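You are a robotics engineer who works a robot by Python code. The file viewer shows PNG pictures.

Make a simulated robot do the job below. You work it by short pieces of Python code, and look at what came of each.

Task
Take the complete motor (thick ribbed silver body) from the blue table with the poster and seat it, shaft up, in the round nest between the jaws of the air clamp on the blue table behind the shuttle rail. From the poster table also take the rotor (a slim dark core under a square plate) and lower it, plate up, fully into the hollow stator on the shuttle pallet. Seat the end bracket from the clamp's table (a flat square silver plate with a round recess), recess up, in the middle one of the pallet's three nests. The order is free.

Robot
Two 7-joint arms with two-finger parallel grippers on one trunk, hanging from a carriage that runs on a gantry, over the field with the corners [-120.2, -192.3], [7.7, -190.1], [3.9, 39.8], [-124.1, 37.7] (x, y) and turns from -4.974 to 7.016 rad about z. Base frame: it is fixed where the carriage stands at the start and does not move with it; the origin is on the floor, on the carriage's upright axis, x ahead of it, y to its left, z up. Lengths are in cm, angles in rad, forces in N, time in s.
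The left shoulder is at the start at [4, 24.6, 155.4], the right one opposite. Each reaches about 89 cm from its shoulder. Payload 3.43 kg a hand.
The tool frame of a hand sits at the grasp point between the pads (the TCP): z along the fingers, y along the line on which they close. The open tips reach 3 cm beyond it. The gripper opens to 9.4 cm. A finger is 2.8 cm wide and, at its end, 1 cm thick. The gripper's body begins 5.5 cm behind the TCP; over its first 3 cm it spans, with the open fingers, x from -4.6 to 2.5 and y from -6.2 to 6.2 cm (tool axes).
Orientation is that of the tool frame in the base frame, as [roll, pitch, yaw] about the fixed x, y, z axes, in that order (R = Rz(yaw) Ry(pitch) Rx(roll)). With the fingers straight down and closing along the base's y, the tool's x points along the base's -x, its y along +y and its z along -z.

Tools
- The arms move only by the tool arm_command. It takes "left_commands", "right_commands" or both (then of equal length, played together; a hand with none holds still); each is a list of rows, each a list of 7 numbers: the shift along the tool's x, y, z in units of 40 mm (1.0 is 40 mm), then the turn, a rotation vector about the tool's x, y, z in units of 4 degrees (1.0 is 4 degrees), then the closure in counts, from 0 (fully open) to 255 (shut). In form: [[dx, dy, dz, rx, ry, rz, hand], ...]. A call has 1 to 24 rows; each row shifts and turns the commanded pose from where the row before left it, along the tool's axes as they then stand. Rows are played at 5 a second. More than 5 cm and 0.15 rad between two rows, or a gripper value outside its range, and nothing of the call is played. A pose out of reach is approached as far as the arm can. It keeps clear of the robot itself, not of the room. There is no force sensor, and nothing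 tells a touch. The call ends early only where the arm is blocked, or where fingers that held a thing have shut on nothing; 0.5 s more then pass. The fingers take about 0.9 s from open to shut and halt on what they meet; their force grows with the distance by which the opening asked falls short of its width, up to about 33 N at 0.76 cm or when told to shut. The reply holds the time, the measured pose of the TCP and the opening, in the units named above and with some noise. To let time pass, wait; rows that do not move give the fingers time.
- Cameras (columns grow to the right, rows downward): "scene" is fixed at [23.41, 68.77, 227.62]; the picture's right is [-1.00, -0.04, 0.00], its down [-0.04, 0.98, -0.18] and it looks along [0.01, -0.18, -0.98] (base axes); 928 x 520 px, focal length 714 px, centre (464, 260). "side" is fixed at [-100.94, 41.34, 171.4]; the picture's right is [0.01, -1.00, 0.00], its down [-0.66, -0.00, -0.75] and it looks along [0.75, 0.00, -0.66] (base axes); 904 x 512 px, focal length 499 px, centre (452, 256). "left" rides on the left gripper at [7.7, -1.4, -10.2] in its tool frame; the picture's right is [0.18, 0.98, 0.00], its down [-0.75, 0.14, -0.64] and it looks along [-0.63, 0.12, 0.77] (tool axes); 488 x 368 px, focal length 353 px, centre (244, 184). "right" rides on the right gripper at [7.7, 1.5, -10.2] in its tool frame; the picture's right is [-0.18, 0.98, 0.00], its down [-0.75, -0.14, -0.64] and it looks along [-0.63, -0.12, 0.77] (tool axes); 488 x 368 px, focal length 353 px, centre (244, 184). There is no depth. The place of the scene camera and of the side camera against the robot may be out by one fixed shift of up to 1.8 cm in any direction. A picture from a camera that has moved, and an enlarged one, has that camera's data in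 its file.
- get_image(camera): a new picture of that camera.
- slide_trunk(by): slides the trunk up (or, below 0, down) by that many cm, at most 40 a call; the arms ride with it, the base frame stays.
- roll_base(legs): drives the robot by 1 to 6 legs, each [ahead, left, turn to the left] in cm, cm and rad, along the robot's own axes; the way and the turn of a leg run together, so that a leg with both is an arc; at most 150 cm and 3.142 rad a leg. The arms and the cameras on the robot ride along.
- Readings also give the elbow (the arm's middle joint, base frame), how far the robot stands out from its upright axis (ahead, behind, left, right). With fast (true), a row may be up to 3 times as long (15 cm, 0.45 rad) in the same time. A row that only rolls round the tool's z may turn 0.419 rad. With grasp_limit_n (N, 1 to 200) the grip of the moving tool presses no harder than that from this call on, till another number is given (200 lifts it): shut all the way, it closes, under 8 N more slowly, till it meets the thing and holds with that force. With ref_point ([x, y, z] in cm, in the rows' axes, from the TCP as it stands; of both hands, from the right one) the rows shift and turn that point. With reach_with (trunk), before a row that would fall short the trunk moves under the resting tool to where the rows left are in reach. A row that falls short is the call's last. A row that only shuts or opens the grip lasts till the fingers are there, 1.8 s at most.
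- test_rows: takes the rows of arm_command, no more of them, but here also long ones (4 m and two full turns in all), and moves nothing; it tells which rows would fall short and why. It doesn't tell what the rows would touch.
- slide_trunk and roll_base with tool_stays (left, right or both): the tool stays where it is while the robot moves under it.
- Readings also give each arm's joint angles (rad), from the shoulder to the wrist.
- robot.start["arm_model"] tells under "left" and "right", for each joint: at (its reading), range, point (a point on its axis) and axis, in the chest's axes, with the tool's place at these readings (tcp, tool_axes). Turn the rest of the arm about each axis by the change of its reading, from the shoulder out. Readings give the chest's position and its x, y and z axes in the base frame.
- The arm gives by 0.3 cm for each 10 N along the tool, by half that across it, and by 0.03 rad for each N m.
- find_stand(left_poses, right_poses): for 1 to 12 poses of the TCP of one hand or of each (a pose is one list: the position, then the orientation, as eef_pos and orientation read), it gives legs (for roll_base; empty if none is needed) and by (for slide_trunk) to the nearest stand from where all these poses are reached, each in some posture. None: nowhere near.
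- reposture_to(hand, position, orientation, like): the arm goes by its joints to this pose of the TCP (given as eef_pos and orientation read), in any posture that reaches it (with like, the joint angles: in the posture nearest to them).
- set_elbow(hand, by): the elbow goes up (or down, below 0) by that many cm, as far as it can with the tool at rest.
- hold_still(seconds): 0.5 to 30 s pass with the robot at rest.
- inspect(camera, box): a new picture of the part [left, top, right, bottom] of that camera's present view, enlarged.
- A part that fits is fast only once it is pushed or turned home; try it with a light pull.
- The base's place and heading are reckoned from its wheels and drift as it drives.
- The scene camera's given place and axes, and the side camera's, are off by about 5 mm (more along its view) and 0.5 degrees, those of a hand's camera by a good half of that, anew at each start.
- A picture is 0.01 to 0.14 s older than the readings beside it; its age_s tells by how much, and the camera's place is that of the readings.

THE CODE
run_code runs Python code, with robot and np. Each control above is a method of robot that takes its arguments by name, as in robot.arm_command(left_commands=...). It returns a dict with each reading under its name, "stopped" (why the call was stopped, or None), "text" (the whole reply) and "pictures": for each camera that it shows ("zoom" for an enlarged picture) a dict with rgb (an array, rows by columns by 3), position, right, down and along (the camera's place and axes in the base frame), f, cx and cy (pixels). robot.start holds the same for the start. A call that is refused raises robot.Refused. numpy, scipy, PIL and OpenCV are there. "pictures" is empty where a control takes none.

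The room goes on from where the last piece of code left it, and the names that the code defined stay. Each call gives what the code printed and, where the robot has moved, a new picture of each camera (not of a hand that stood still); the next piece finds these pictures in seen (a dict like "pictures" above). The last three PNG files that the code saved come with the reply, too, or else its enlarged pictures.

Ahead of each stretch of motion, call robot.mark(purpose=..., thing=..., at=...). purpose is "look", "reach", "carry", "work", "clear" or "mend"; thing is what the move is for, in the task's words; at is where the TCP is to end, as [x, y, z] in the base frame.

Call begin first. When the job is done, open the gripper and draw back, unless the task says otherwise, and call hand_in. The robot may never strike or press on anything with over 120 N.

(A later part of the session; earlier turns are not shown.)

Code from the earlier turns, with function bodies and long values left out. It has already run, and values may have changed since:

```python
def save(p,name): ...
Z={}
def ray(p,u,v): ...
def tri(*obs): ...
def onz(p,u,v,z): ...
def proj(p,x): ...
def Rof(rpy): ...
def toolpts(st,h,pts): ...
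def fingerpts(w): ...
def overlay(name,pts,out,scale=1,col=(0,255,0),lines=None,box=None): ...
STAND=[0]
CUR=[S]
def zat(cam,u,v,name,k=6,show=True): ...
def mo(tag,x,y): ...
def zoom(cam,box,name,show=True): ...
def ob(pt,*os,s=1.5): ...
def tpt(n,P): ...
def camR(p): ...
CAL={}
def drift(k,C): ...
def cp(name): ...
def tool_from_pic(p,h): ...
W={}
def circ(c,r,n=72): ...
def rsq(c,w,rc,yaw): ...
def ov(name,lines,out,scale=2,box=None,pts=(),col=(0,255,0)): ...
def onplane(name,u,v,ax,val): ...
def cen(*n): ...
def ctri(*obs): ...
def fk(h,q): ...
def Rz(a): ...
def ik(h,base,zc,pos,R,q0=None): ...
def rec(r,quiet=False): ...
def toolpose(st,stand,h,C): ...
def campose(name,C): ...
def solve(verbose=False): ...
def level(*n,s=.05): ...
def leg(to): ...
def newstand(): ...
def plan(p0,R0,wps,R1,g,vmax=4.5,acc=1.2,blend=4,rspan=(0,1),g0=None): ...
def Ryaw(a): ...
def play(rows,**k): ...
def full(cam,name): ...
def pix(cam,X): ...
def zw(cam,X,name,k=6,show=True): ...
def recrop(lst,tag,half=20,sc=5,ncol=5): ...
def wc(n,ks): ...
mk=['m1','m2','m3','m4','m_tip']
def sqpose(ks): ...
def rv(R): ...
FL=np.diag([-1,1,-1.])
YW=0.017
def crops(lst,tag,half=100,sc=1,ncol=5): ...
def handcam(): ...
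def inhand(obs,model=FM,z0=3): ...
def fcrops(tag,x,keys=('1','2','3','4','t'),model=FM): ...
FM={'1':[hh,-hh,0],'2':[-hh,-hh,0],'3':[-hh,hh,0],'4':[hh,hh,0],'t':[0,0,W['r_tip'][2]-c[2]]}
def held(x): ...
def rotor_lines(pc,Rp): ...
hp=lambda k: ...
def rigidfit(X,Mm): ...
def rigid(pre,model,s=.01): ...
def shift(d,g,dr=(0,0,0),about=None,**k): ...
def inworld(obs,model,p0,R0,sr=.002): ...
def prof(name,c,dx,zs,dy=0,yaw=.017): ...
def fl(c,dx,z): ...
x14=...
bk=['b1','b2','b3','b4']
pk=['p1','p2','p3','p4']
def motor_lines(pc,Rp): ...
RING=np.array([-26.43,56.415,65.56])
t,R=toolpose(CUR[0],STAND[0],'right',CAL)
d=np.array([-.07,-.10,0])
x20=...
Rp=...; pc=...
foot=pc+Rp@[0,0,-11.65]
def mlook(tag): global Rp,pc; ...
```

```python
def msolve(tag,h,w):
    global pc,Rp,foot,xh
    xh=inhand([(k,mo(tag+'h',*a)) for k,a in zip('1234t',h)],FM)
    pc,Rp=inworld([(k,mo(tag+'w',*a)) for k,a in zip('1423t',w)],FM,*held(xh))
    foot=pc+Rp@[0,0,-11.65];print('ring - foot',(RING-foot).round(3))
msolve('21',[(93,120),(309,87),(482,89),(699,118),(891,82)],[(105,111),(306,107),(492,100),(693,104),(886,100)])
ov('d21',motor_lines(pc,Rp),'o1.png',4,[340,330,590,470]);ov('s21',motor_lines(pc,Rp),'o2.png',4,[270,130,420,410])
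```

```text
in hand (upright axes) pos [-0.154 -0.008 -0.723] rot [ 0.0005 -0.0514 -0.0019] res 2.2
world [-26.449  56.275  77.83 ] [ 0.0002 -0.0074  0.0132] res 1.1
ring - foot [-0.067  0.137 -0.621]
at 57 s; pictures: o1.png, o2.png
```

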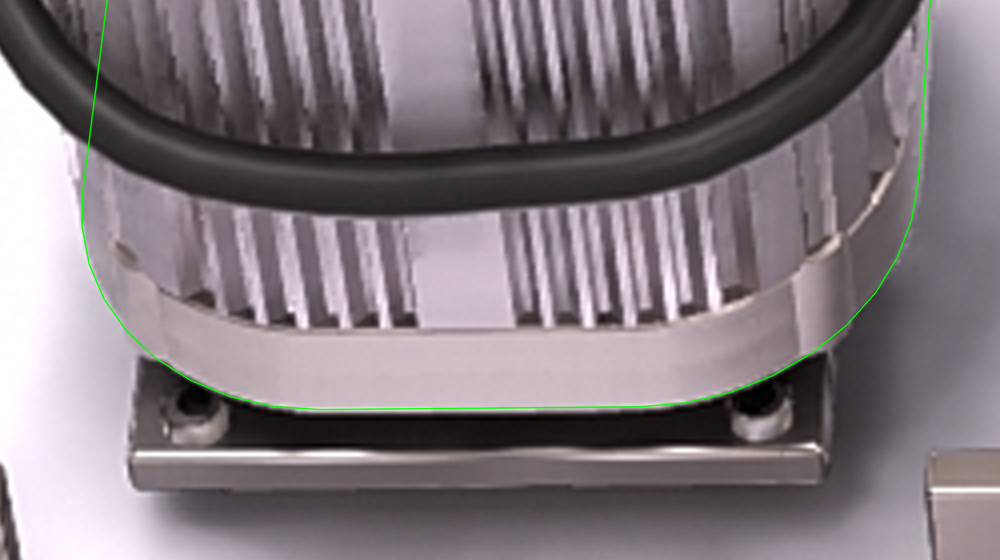

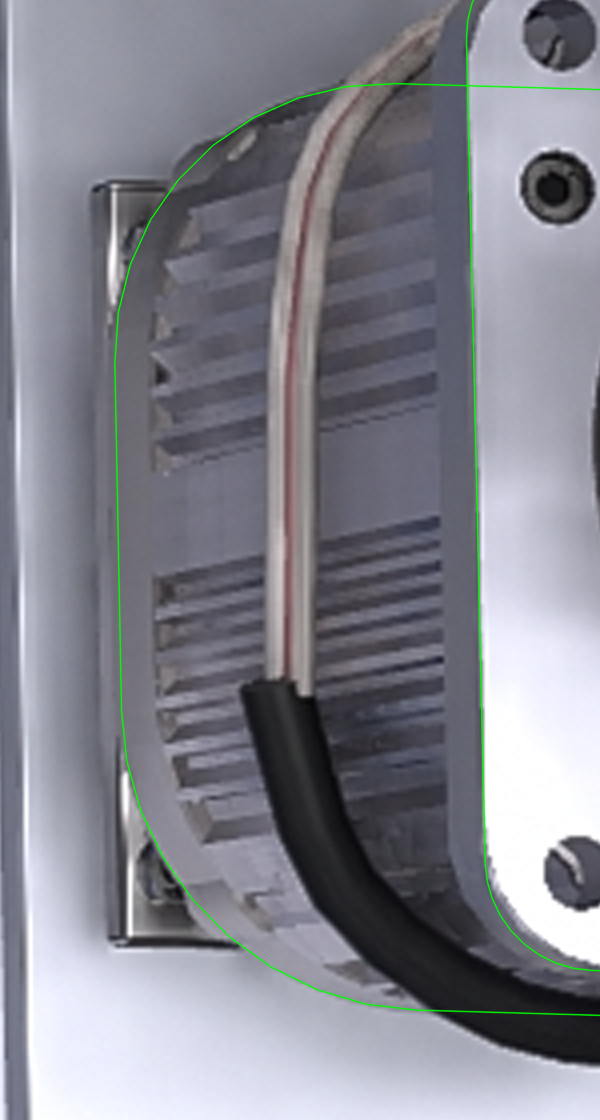

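```python
st=shift([-.065,.13,0.0],255,dr=[0,.004,.002],about=foot,acc=.08)
mlook('22')
```

```text
{'stopped': None, 'time_s': 57.5, 'left_eef_pos': [-76.38, 44.06, 89.73], 'right_eef_pos': [-26.34, 56.63, 78.63], 'right_orientation': [-3.139, -0.048, -3.118], 'right_width': 8.97, 'right_joint angles': [-0.347, 0.065, -0.332, 1.857, 0.113, -1.487, 1.958], 'right_elbow': [-7.88, 25.64, 102.91], "right joints allow a turn about the tool's z of": [2.269, -6.283], 'robot x, y, heading': [-34.13, 25.09, 1.762], 'chest position': [-34.21, 25.1, 135.82], 'id': 22, 'right_camtcp': array([-26.42322324,  56.63634776,  78.48506686])}
[-26.41866781  56.50824221  77.84327523] [-0.0006 -0.0004  0.0235]
at 57 s; pictures: scene, side, 22h.png, 22w.png
```

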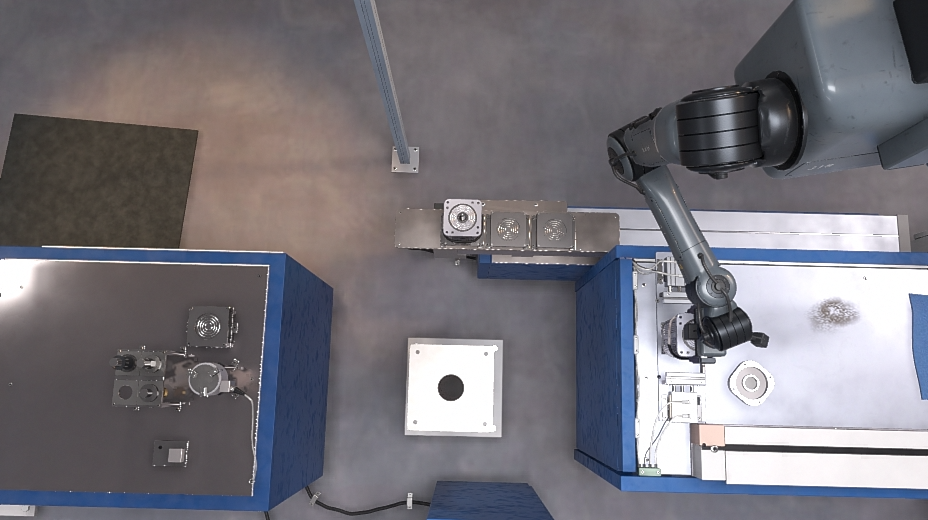

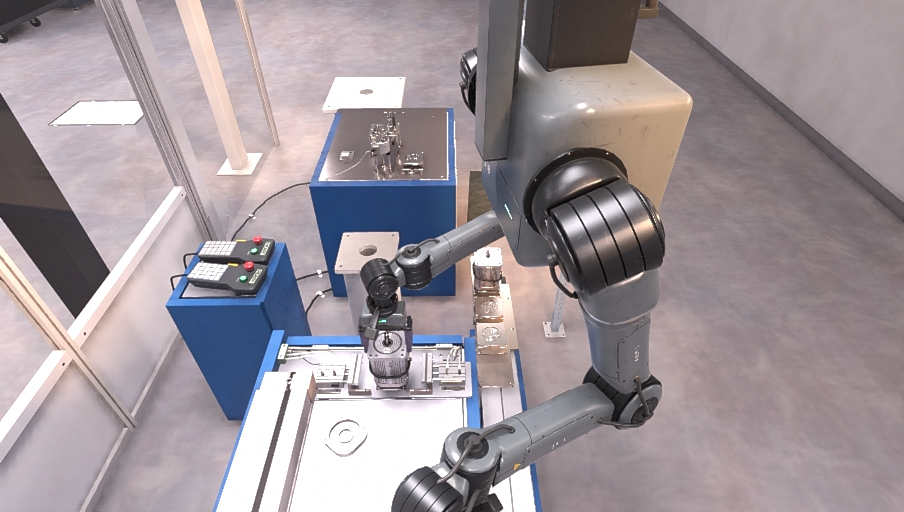

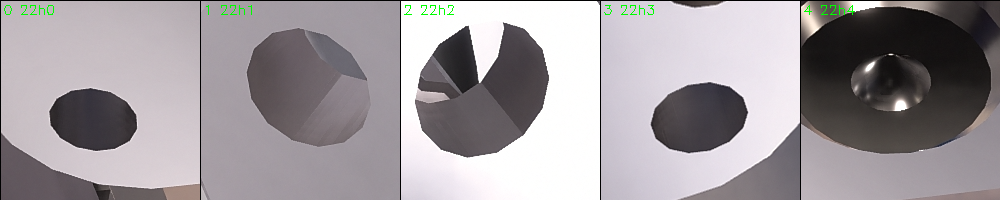

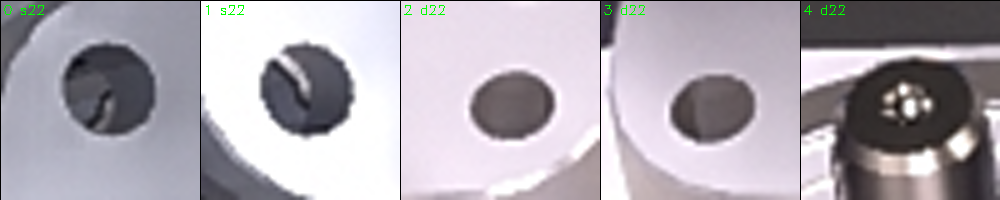

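```python
msolve('22',[(93,120),(309,87),(482,89),(699,118),(891,82)],[(109,89),(308,89),(513,105),(713,108),(906,104)])
ov('d22',motor_lines(pc,Rp),'o1.png',4,[340,330,590,470]);ov('s22',motor_lines(pc,Rp),'o2.png',4,[270,130,420,410])
```

```text
in hand (upright axes) pos [-0.154 -0.008 -0.723] rot [ 0.0005 -0.0514 -0.0019] res 2.2
world [-26.468  56.422  77.842] [-0.0028 -0.0027  0.0237] res 1.0
ring - foot [ 0.006  0.025 -0.632]
at 57 s; pictures: o1.png, o2.png
```

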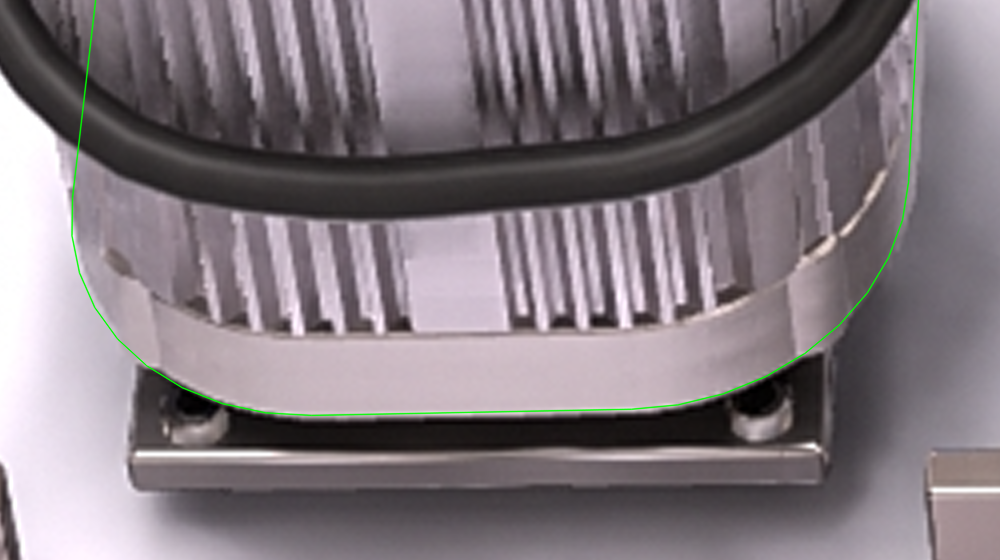

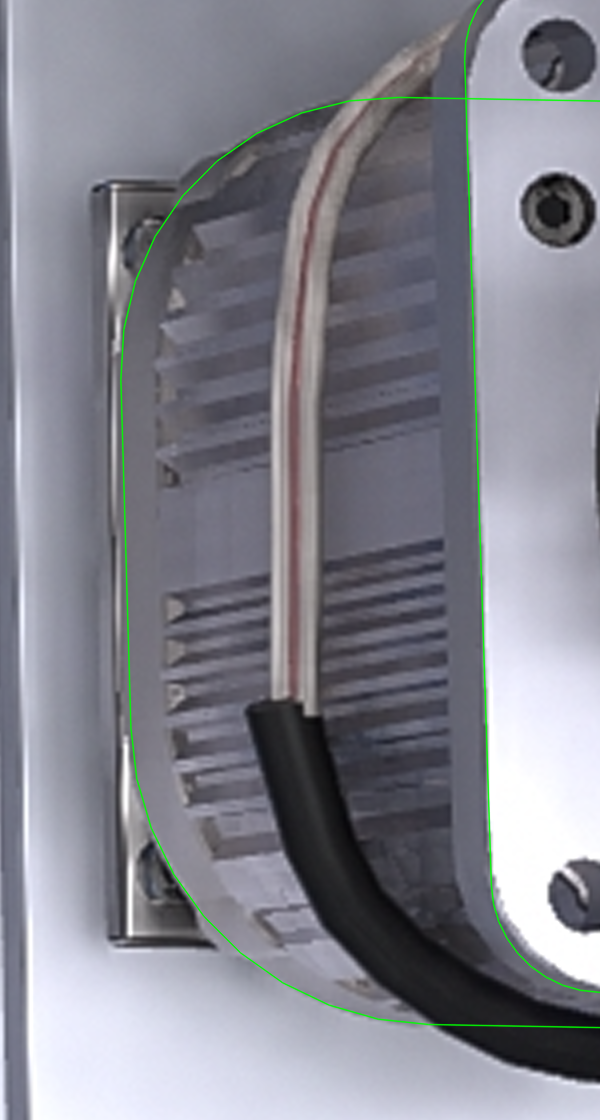

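```python
robot.mark(purpose='carry',thing='complete motor',at=[-26.4,56.6,77.95])
st=shift([0,.02,-.9],255,acc=.1,vmax=.25)
mlook('23')
```

```text
{'stopped': None, 'time_s': 59.1, 'left_eef_pos': [-76.34, 44.07, 89.68], 'right_eef_pos': [-26.45, 56.56, 78.32], 'right_orientation': [-3.14, -0.051, -3.121], 'right_width': 8.97, 'right_joint angles': [-0.346, 0.061, -0.333, 1.845, 0.117, -1.475, 1.958], 'right_elbow': [-7.92, 25.45, 102.81], "right joints allow a turn about the tool's z of": [2.094, -6.283], 'robot x, y, heading': [-34.13, 25.09, 1.762], 'chest position': [-34.19, 25.1, 135.83], 'id': 23, 'right_camtcp': array([-26.55351233,  56.64583605,  78.21703625])}
[-26.5407057   56.4792847   77.55473664] [0.0005 0.0022 0.0196]
at 59 s; pictures: scene, right, side, 23h.png, 23w.png
```

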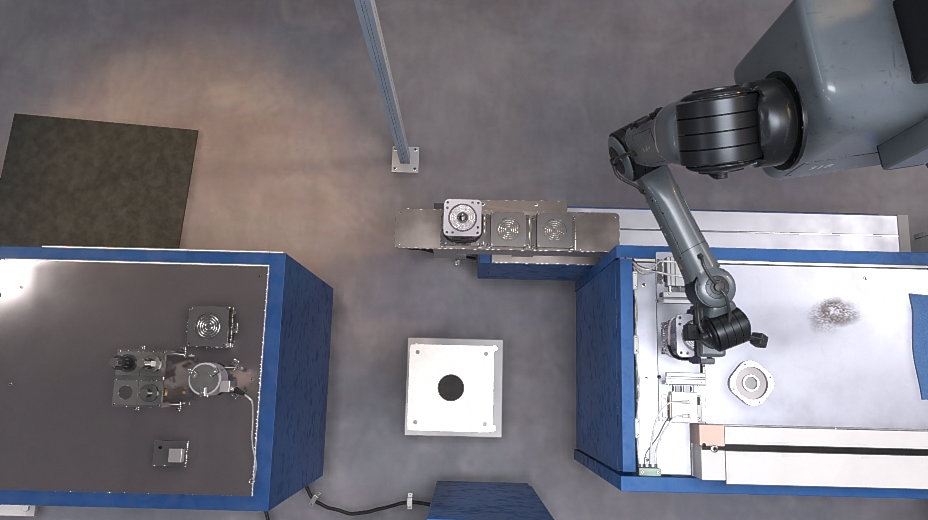

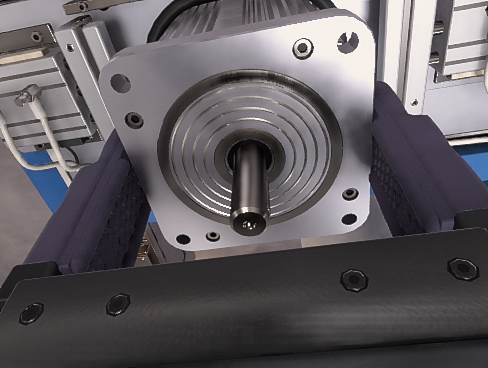

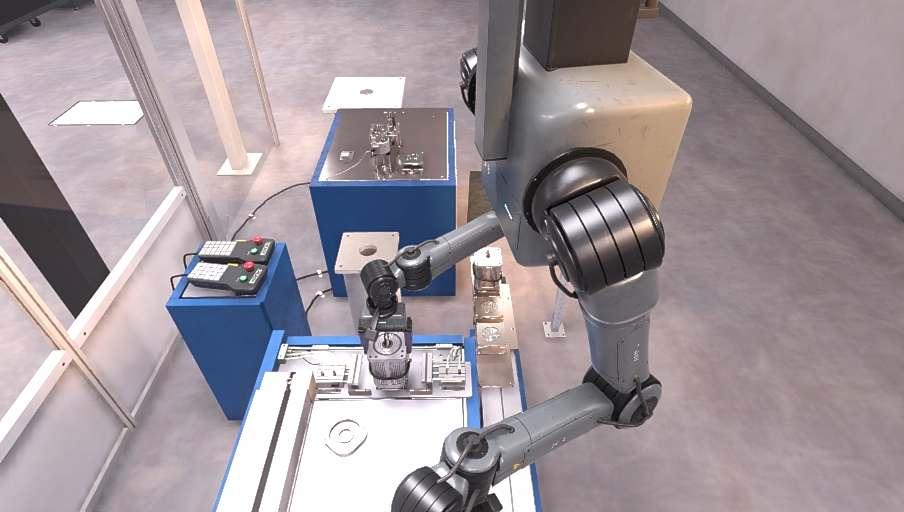

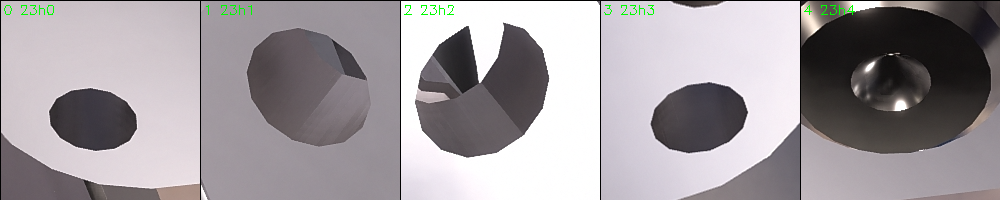

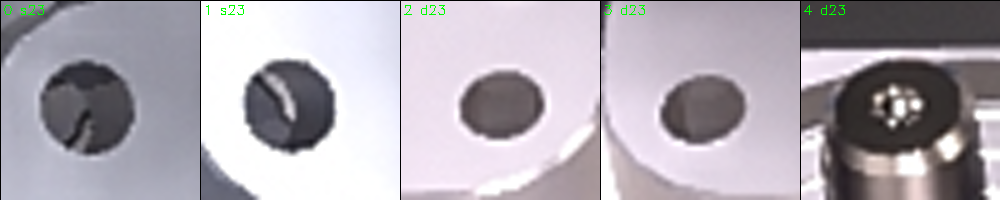

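```python
msolve('23',[(93,120),(309,87),(482,89),(699,118),(891,82)],[(87,108),(290,106),(502,105),(703,109),(897,105)])
ov('d23',motor_lines(pc,Rp)[:1],'o1.png',4,[340,330,590,470]);ov('s23',motor_lines(pc,Rp)[:1],'o2.png',4,[270,130,420,410])
P=cen(*pk);print('pins',P)
ov('d_pallet2',[circ([P[0],P[1],49.25],2.95),circ([P[0],P[1],48.95],2.95)],'o3.png',5,[345,270,545,480])
print('stand screws',ctri(('s_motor',620,107),('d_motor2',612,389)),ctri(('s_motor',608,239),('d_motor2',494,390)),'motor bottom',cen(*mk[:4])[2]-11.65)
```

```text
in hand (upright axes) pos [-0.154 -0.008 -0.723] rot [ 0.0005 -0.0514 -0.0019] res 2.2
world [-26.488  56.507  77.422] [-0.0013  0.      0.0229] res 1.8
ring - foot [ 0.058 -0.076 -0.212]
pins [12.21089525 29.27650142 49.65853798]
stand screws (array([76.06, 54.04, 66.22]), [0.02, 0.02]) (array([76.02, 62.01, 66.16]), [0.0, 0.0]) motor bottom 66.25192382989951
at 59 s; pictures: o1.png, o2.png, o3.png
```

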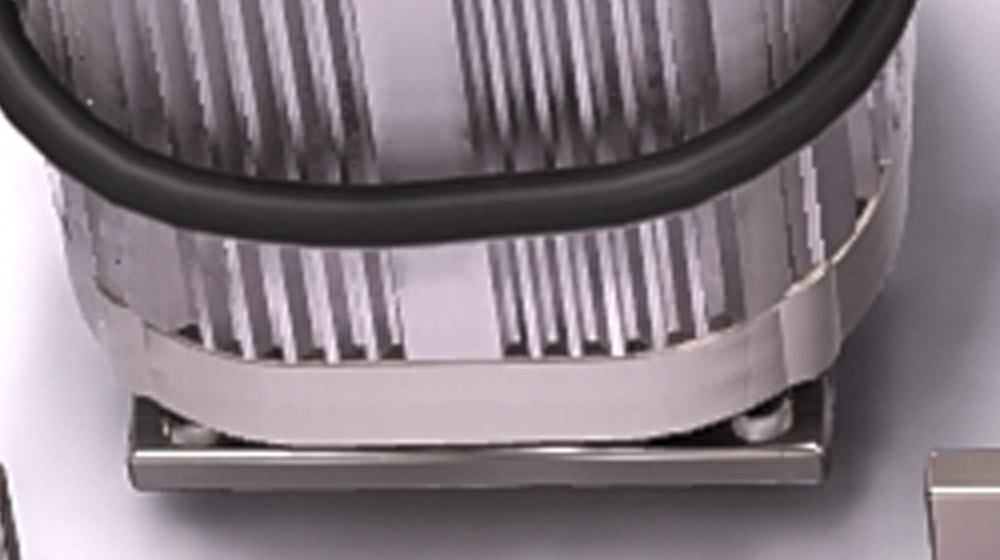

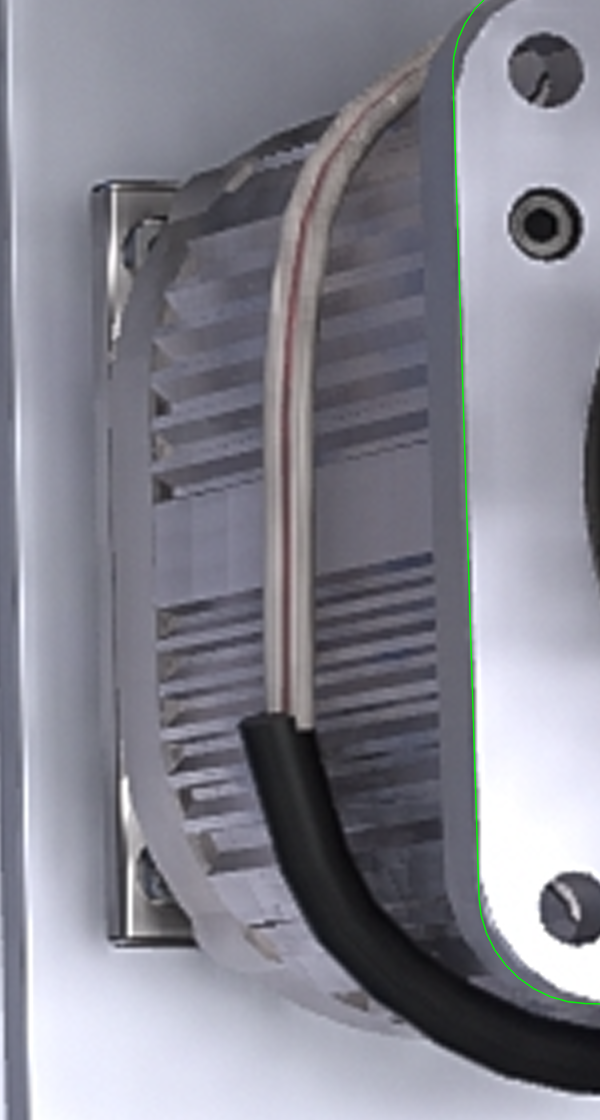

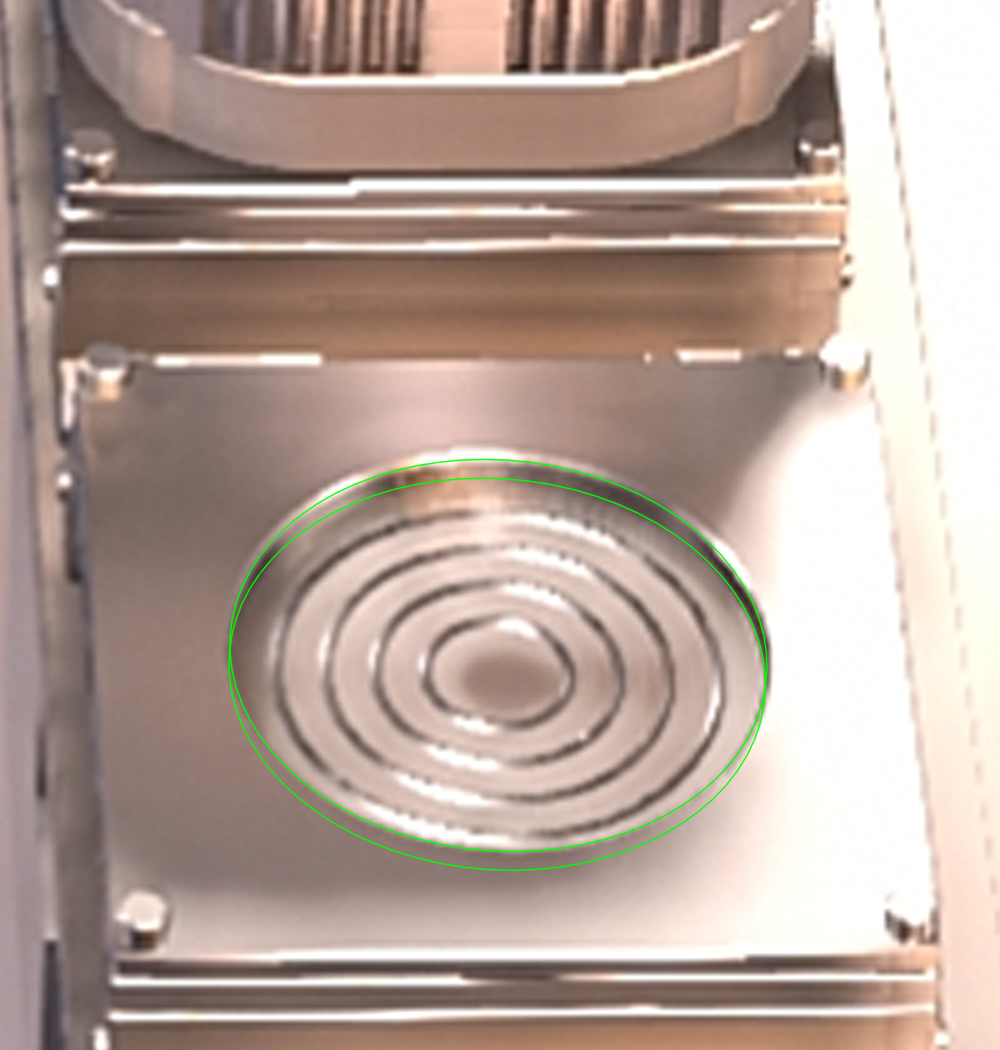

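```python
MOT=(pc.copy(),Rp.copy())
B=cen(*bk);ab=np.mean([np.arctan2(*(W[k]-B)[1::-1])%(np.pi/2) for k in bk]);BY=ab-np.radians(59.04)+YW+np.pi/2;print(B,np.degrees(BY))
BM={k:Rz(-BY)@(W[k]-B) for k in bk};print(BM)
t,R=toolpose(CUR[0],STAND[0],'right',CAL)
robot.mark(purpose='clear',thing='complete motor',at=[-26.5,56.6,81.8])
st=play([[0,0,0,0,0,0,0]]+plan(t,R,[t+[0,0,4.1]],R,0,acc=.7))
t,R=toolpose(CUR[0],STAND[0],'right',CAL)
robot.mark(purpose='reach',thing='end bracket',at=[-42.5,65.8,66.8])
rows=plan(t,R,[t+[-8,.5,.3],[B[0],B[1],78],[B[0],B[1],71.5]],Ryaw(BY),0,vmax=3.5,acc=.9,blend=5,rspan=(.15,.9))
tr=robot.test_rows(right_commands=rows)['text'];print(len(rows),tr)
if 'every row' in tr and st['right_width']>9.3 and t[2]>81.2:
    st=play(rows)
    crops([('right',*pix('right',W[k])) for k in bk],'25h')
    zw('side',[-26.4,56.4,72],'d25',show=False);zw('scene',[-26.4,56.4,72],'s25',show=False)
    ov('d25',motor_lines(*MOT)[:1],'o1.png',2,[200,40,720,490])
```

```text
[-42.38516105  65.63874727  65.06684348] 51.7415432627841
{'b1': array([-2.30270094, -3.6915472 , -0.00065415]), 'b2': array([-3.69478259,  2.30142894,  0.00142245]), 'b3': array([ 2.30122568,  3.69548404, -0.00048721]), 'b4': array([ 3.69625785, -2.30536577, -0.0002811 ])}
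{'stopped': None, 'time_s': 61.6, 'left_eef_pos': [-76.44, 44.13, 89.61], 'right_eef_pos': [-26.26, 56.61, 81.81], 'right_orientation': [-3.139, -0.048, -3.119], 'right_width': 9.4, 'right_joint angles': [-0.354, 0.089, -0.356, 1.958, 0.14, -1.573, 1.963], 'right_elbow': [-6.87, 25.26, 103.28], "right joints allow a turn about the tool's z of": [1.92, -6.109], 'robot x, y, heading': [-34.13, 25.09, 1.762], 'chest position': [-34.19, 25.16, 135.82], 'id': 24, 'right_camtcp': array([-26.34901625,  56.53048255,  82.02453212])}
12 every row is in reach
{'stopped': None, 'time_s': 64.5, 'left_eef_pos': [-76.44, 44.13, 89.62], 'right_eef_pos': [-42.63, 65.84, 71.21], 'right_orientation': [-3.136, -0.002, -2.239], 'right_width': 9.4, 'right_joint angles': [0.25, -0.106, -0.611, 1.002, -0.195, -1.265, 1.662], 'right_elbow': [-18.17, 43.71, 103.83], "right joints allow a turn about the tool's z of": [0.524, -6.283], 'robot x, y, heading': [-34.13, 25.09, 1.762], 'chest position': [-34.19, 25.16, 135.81], 'id': 25, 'right_camtcp': array([-42.67339255,  65.76961184,  71.14998427])}
at 65 s; pictures: scene, right, side, 25h.png, o1.png
```

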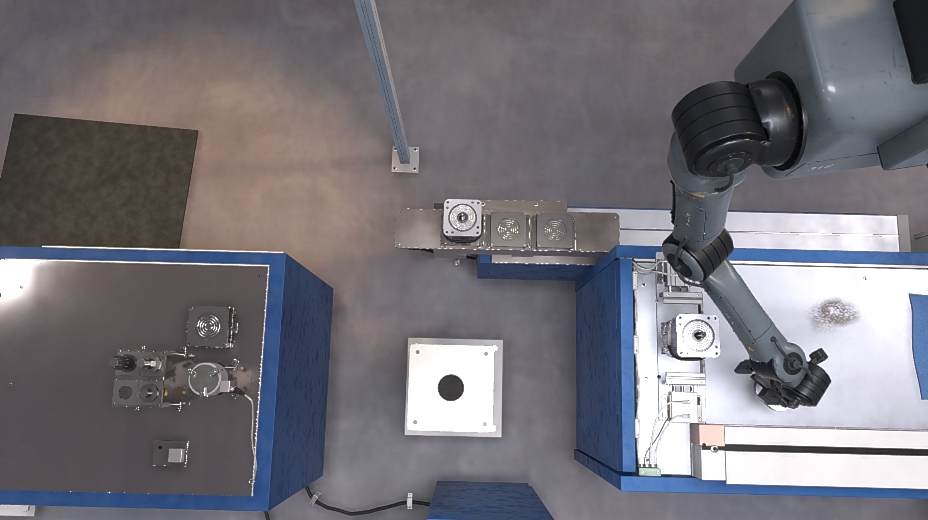

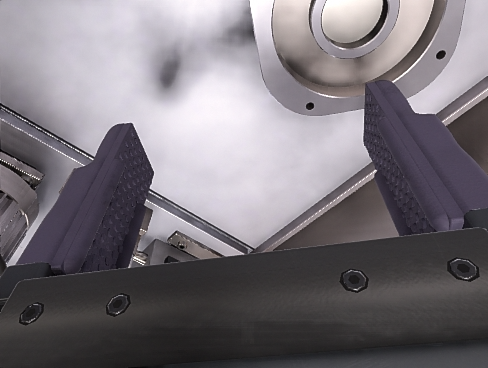

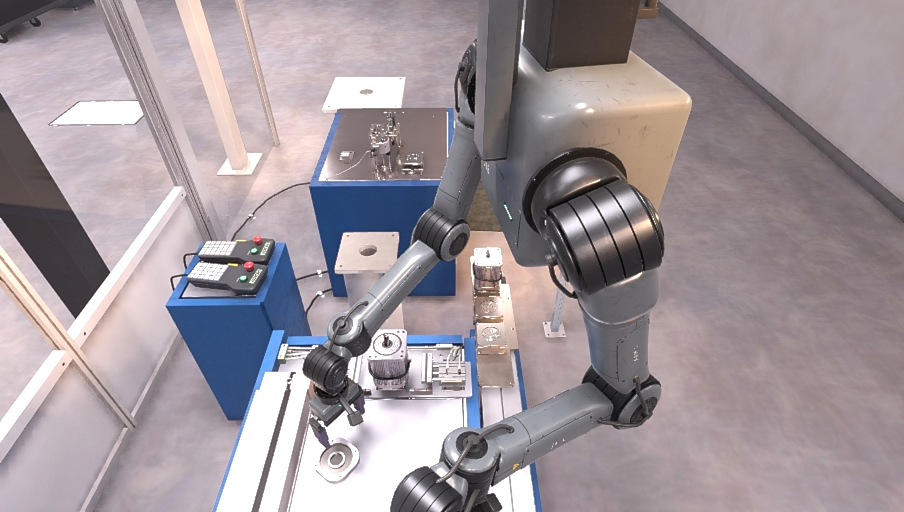

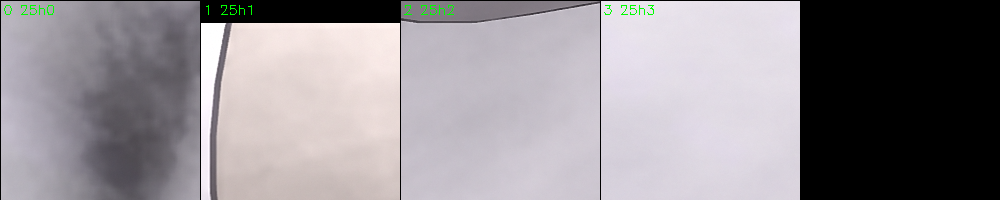

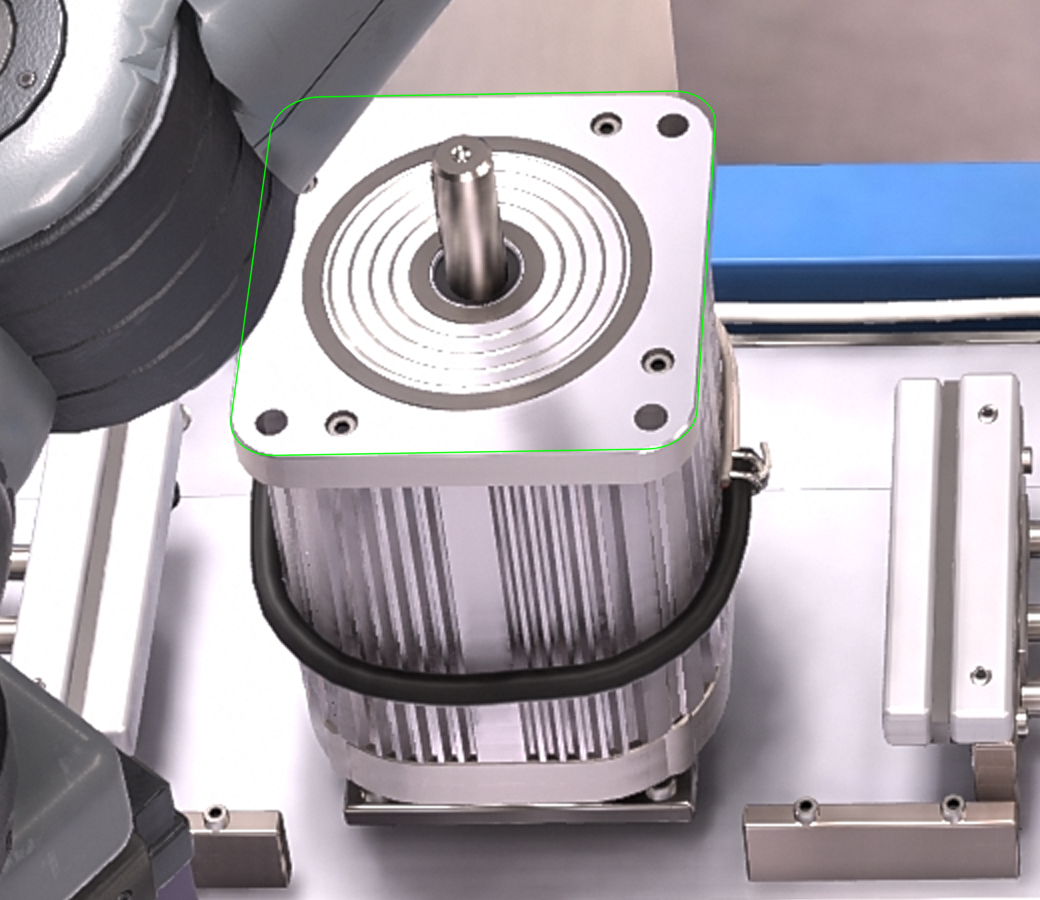

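```python
zat('side',337,460,'d25b');zat('scene',780,385,'s25b')
crops([('right',310,106),('right',441,55)],'25g')
print(onplane('25g0',*mo('25g',100,100)[1:],2,B[2]),onplane('25g1',*mo('25g',300,100)[1:],2,B[2]))
import glob,os
print(sorted(glob.glob('*side*.png'),key=os.path.getmtime)[-8:])
```

```text
[-44.23  68.16  65.07] [-49.88  70.7   65.07]
['0_side.png']
at 65 s; pictures: d25b.png, s25b.png, 25g.png
```

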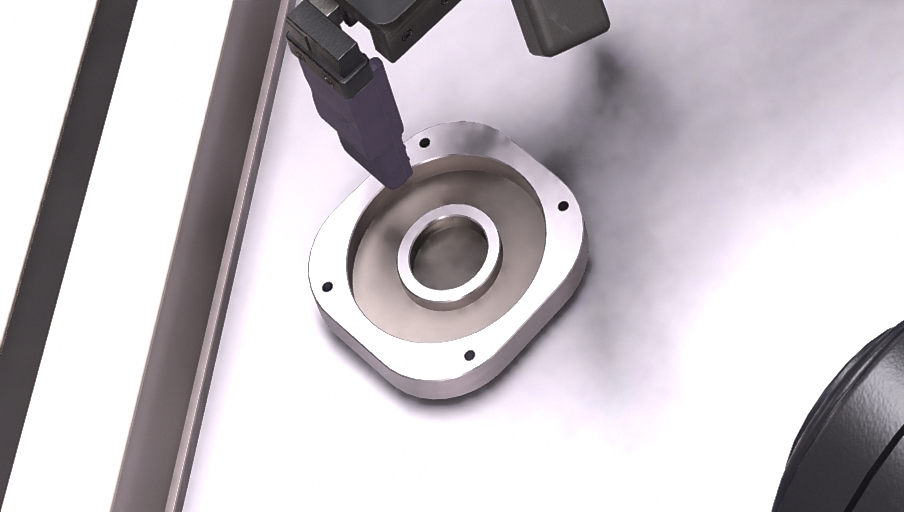

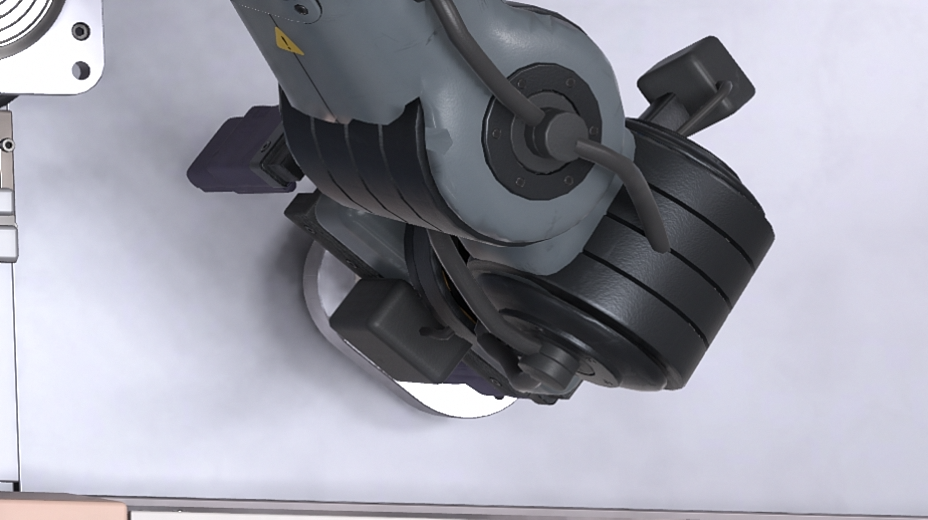

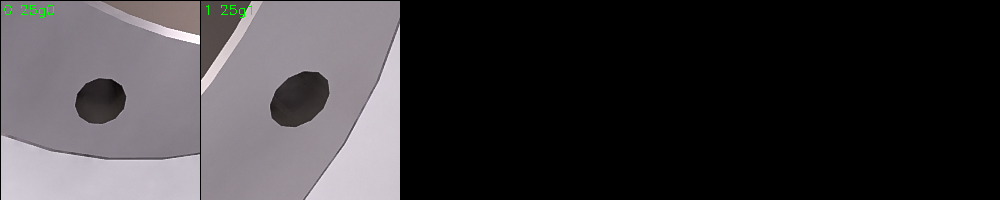

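```python
recrop([('d25b',563,206),('d25b',470,355),('d25b',328,287),('d25b',425,143)],'25w')
X=[onplane('d25b',u,v,2,B[2]) for u,v in[(563.5,206),(470,355.5),(328,287),(425,143)]];print(X)
B2,RB=rigidfit(X,[BM[k] for k in bk]);print(B2,rv(RB))
t,R=toolpose(CUR[0],STAND[0],'right',CAL)
hc=(onplane('25g0',*mo('25g',101,101)[1:],2,B[2])-X[3]+onplane('25g1',*mo('25g',300,99)[1:],2,B[2])-X[2])/2;print('hand cam minus side',hc,t)
BY2=rv(RB)[2]
rows=plan(t,Ryaw(BY),[[B2[0]+hc[0],B2[1]+hc[1],t[2]-.7]],Ryaw(BY2),0,acc=.8)
tr=robot.test_rows(right_commands=rows)['text'];print(len(rows),tr)
if 'every row' in tr and np.abs(hc).max()<.3:
    robot.mark(purpose='reach',thing='end bracket',at=[float(B2[0]),float(B2[1]),66.8])
    st=play(rows)
    crops([('right',*pix('right',x)) for x in X],'26h')
```

```text
[array([-46.77,  62.53,  65.07]), array([-52.41,  65.03,  65.07]), array([-49.9 ,  70.64,  65.07]), array([-44.28,  68.15,  65.07])]
[-48.34    66.5875  65.07  ] [-0.     -0.0002  0.9247]
hand cam minus side [0.03  0.035 0.   ] [-42.51911607  65.66731175  71.17999213]
5 every row is in reach
{'stopped': None, 'time_s': 66.7, 'left_eef_pos': [-76.44, 44.12, 89.62], 'right_eef_pos': [-48.4, 66.71, 70.52], 'right_orientation': [-3.134, -0.003, -2.22], 'right_width': 9.4, 'right_joint angles': [0.49, -0.234, -0.747, 0.599, -0.38, -1.091, 1.943], 'right_elbow': [-23.88, 49.21, 108.58], "right joints allow a turn about the tool's z of": [0.0, -2.094], 'robot x, y, heading': [-34.13, 25.09, 1.762], 'chest position': [-34.18, 25.19, 135.82], 'id': 26, 'right_camtcp': array([-48.47004776,  66.74183249,  70.57380682])}
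at 67 s; pictures: scene, right, side, 25w.png, 26h.png
```

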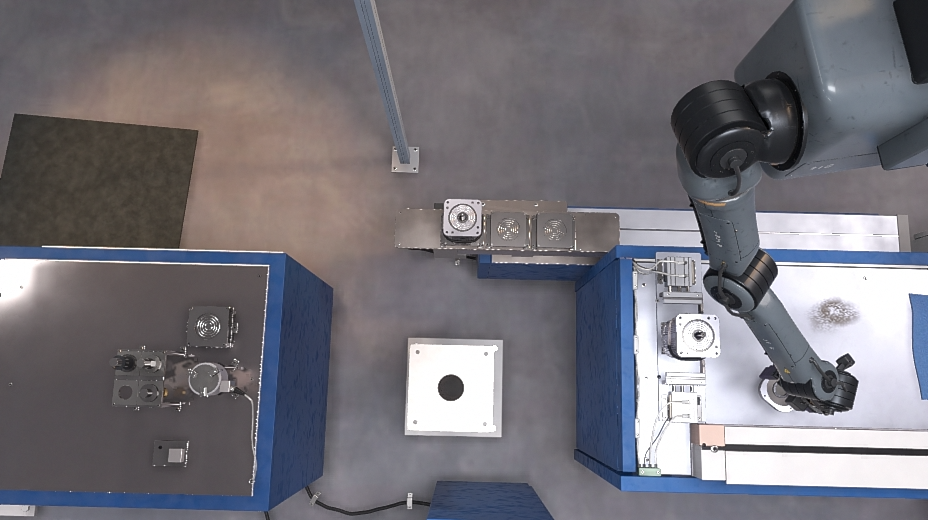

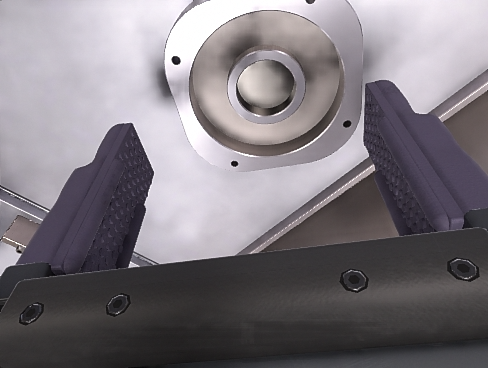

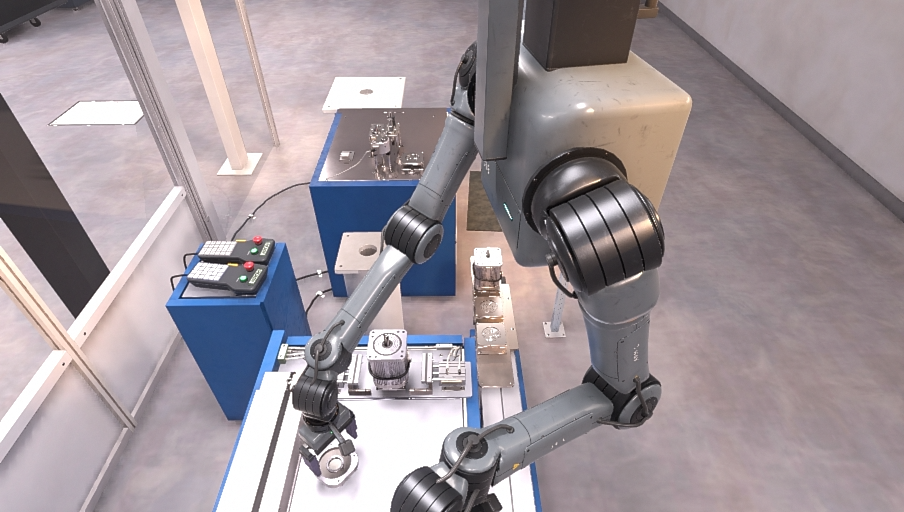

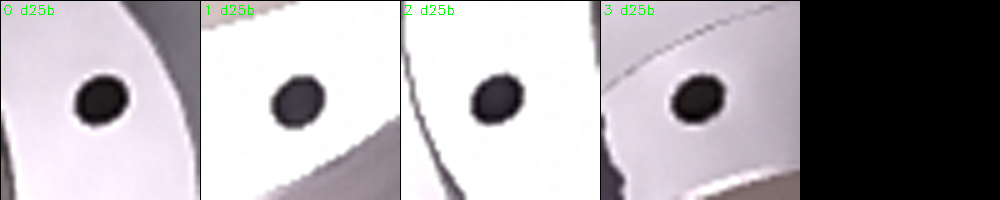

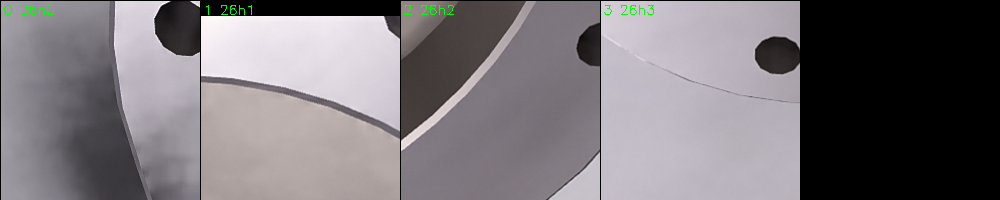

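```python
def blob(name,u,v,r=22):
    im=np.asarray(Z[name]['rgb']).astype(float).mean(2);u0,v0=max(int(u-r),0),max(int(v-r),0);s=im[v0:int(v+r),u0:int(u+r)]
    from scipy import ndimage as ni
    g=ni.gaussian_filter(s,1.5);j=np.unravel_index(g.argmin(),g.shape);th=(g.min()+np.median(s))/2
    lab,_=ni.label(s<th);c=ni.center_of_mass(lab==lab[j]);return (name,u0+c[1]+.5,v0+c[0]+.5)
def bmeas(tag,uv):
    o=[]
    for k,(u,v) in uv.items():
        n=tag+k;zat('right',u,v,n,show=False);p=Z[n];o.append((k,blob(n,p['cx']+(u-244)*p['f']/353.1,p['cy']+(v-184)*p['f']/353.1,50)))
    return o
uv={'b1':(176,61),'b3':(347,124),'b4':(234,163)}
def bworld(o):
    c,Rb=rigidfit([onz(cp(n),u,v,B[2]) for k,(n,u,v) in o],[BM[k] for k,_ in o]);print(c.round(3),rv(Rb),[(round(u,1),round(v,1)) for k,(n,u,v) in o]);return c,Rb
oa=bmeas('26a',uv);bworld(oa)
st=rec(robot.hold_still(seconds=.8))
ob_=bmeas('27a',uv);B3,RB3=bworld(ob_);xb=inhand(ob_,BM,5.5)
t,R=toolpose(CUR[0],STAND[0],'right',CAL);print(t,(B3-t).round(3),rv(R@FL))
```

```text
[-49.228  66.759  65.067] [-0.      0.0001  0.9269] [(np.float64(244.7), np.float64(180.3)), (np.float64(245.4), np.float64(184.0)), (np.float64(247.7), np.float64(188.4))]
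{'stopped': None, 'time_s': 67.5, 'left_eef_pos': [-76.44, 44.14, 89.62], 'right_eef_pos': [-48.4, 66.69, 70.5], 'right_orientation': [-3.134, -0.003, -2.22], 'right_width': 9.4, 'right_joint angles': [0.489, -0.234, -0.747, 0.599, -0.38, -1.089, 1.943], 'right_elbow': [-23.88, 49.21, 108.58], 'robot x, y, heading': [-34.13, 25.09, 1.762], 'chest position': [-34.18, 25.19, 135.82], 'id': 27, 'right_camtcp': array([-48.48048998,  66.7235466 ,  70.54442371])}
[-49.229  66.769  65.067] [-0.      0.0001  0.9273] [(np.float64(246.2), np.float64(184.3)), (np.float64(248.3), np.float64(187.6)), (np.float64(249.7), np.float64(192.2))]
in hand (upright axes) pos [-0.427  0.893 -5.362] rot [ 0.0103 -0.006   0.007 ] res 0.0
[-48.30923926  66.55911601  70.52221185] [-0.92   0.21  -5.455] [-0.0069 -0.      0.9223]
at 67 s; pictures: scene, side, 334_zoom.png, 335_zoom.png, 336_zoom.png
```

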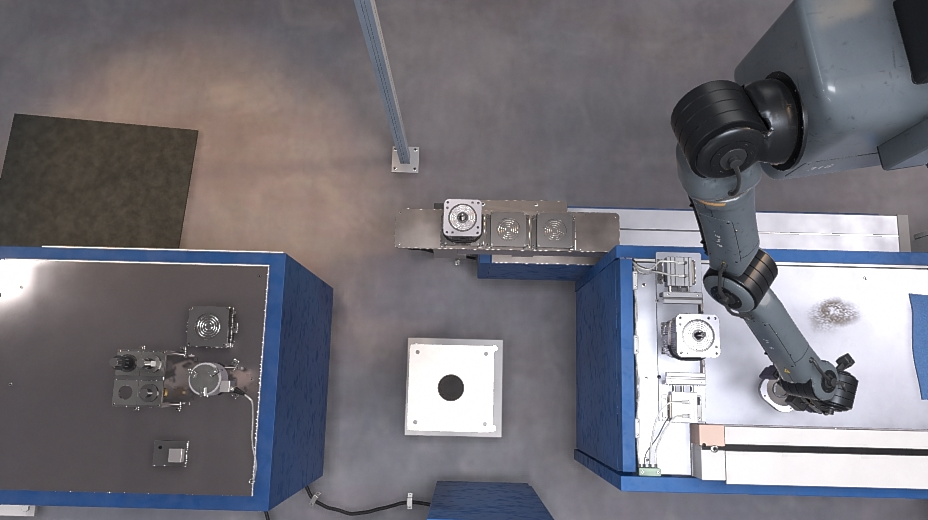

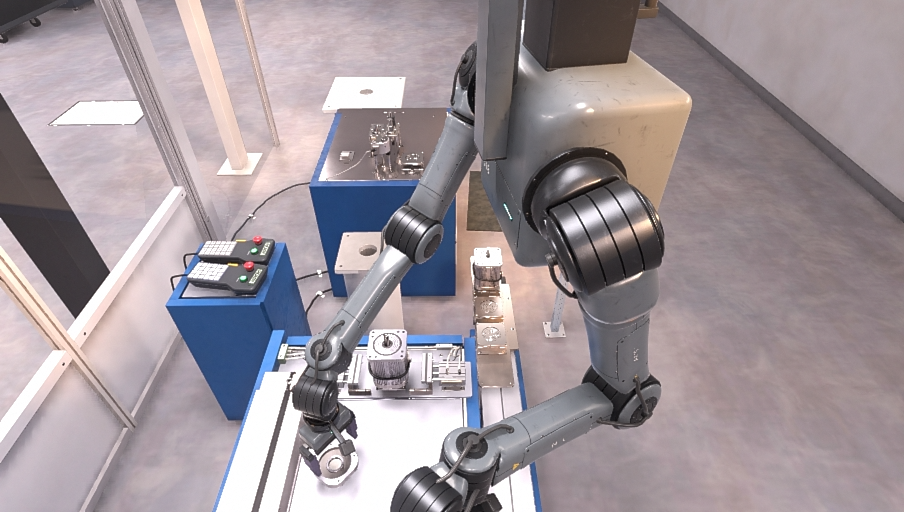

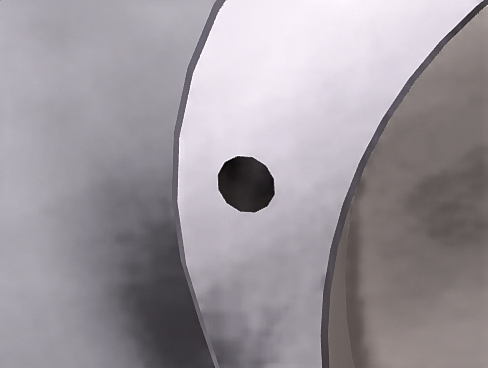

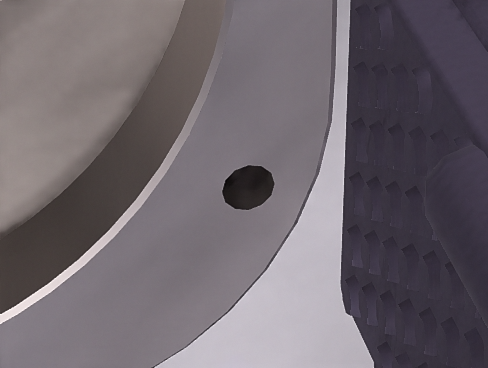

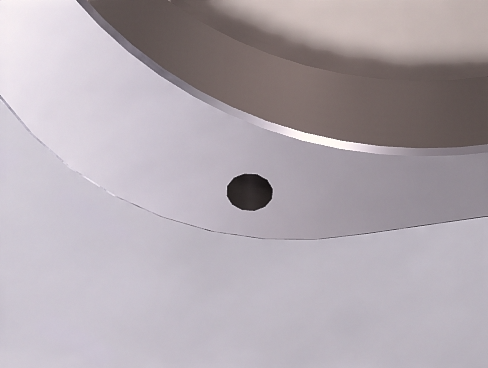

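```python
rows=plan(t,R,[[B3[0],B3[1],t[2]-.4]],R,0,acc=.3)
tr=robot.test_rows(right_commands=rows)['text'];print(len(rows),tr)
def buv(c,Rb,ks=bk):
    full('right','_f');return {k:proj(cp('_f'),c+Rb@BM[k]) for k in ks}
if 'every row' in tr:
    robot.mark(purpose='reach',thing='end bracket',at=[float(B3[0]),float(B3[1]),66.8])
    st=play(rows)
    o=bmeas('28a',buv(B3,RB3,['b1','b3','b4']));B4,RB4=bworld(o);xb=inhand(o,BM,5)
    t,R=toolpose(CUR[0],STAND[0],'right',CAL);print(t,(B4-t).round(3),rv(R@FL))
    if np.linalg.norm((B4-t)[:2])<.2:
        dz=(xb[2]+(B4-t)[2])/2+1.7;print(dz)
        st=rec(robot.slide_trunk(by=float(dz)))
        o=bmeas('29a',buv(B4,RB4));bworld(o);xb=inhand(o,BM,2)
        zw('side',B4,'d29')
```

```text
3 right hand would fall short: row 2 (row 2: the arm would meet the robot's body; short by 0.4 cm and 0.0 rad; the last pose is in reach with the trunk moved by -10.0 cm; with reach_with the robot looks for a place from which the rows are in reach)
at 67 s; pictures: scene, side
```

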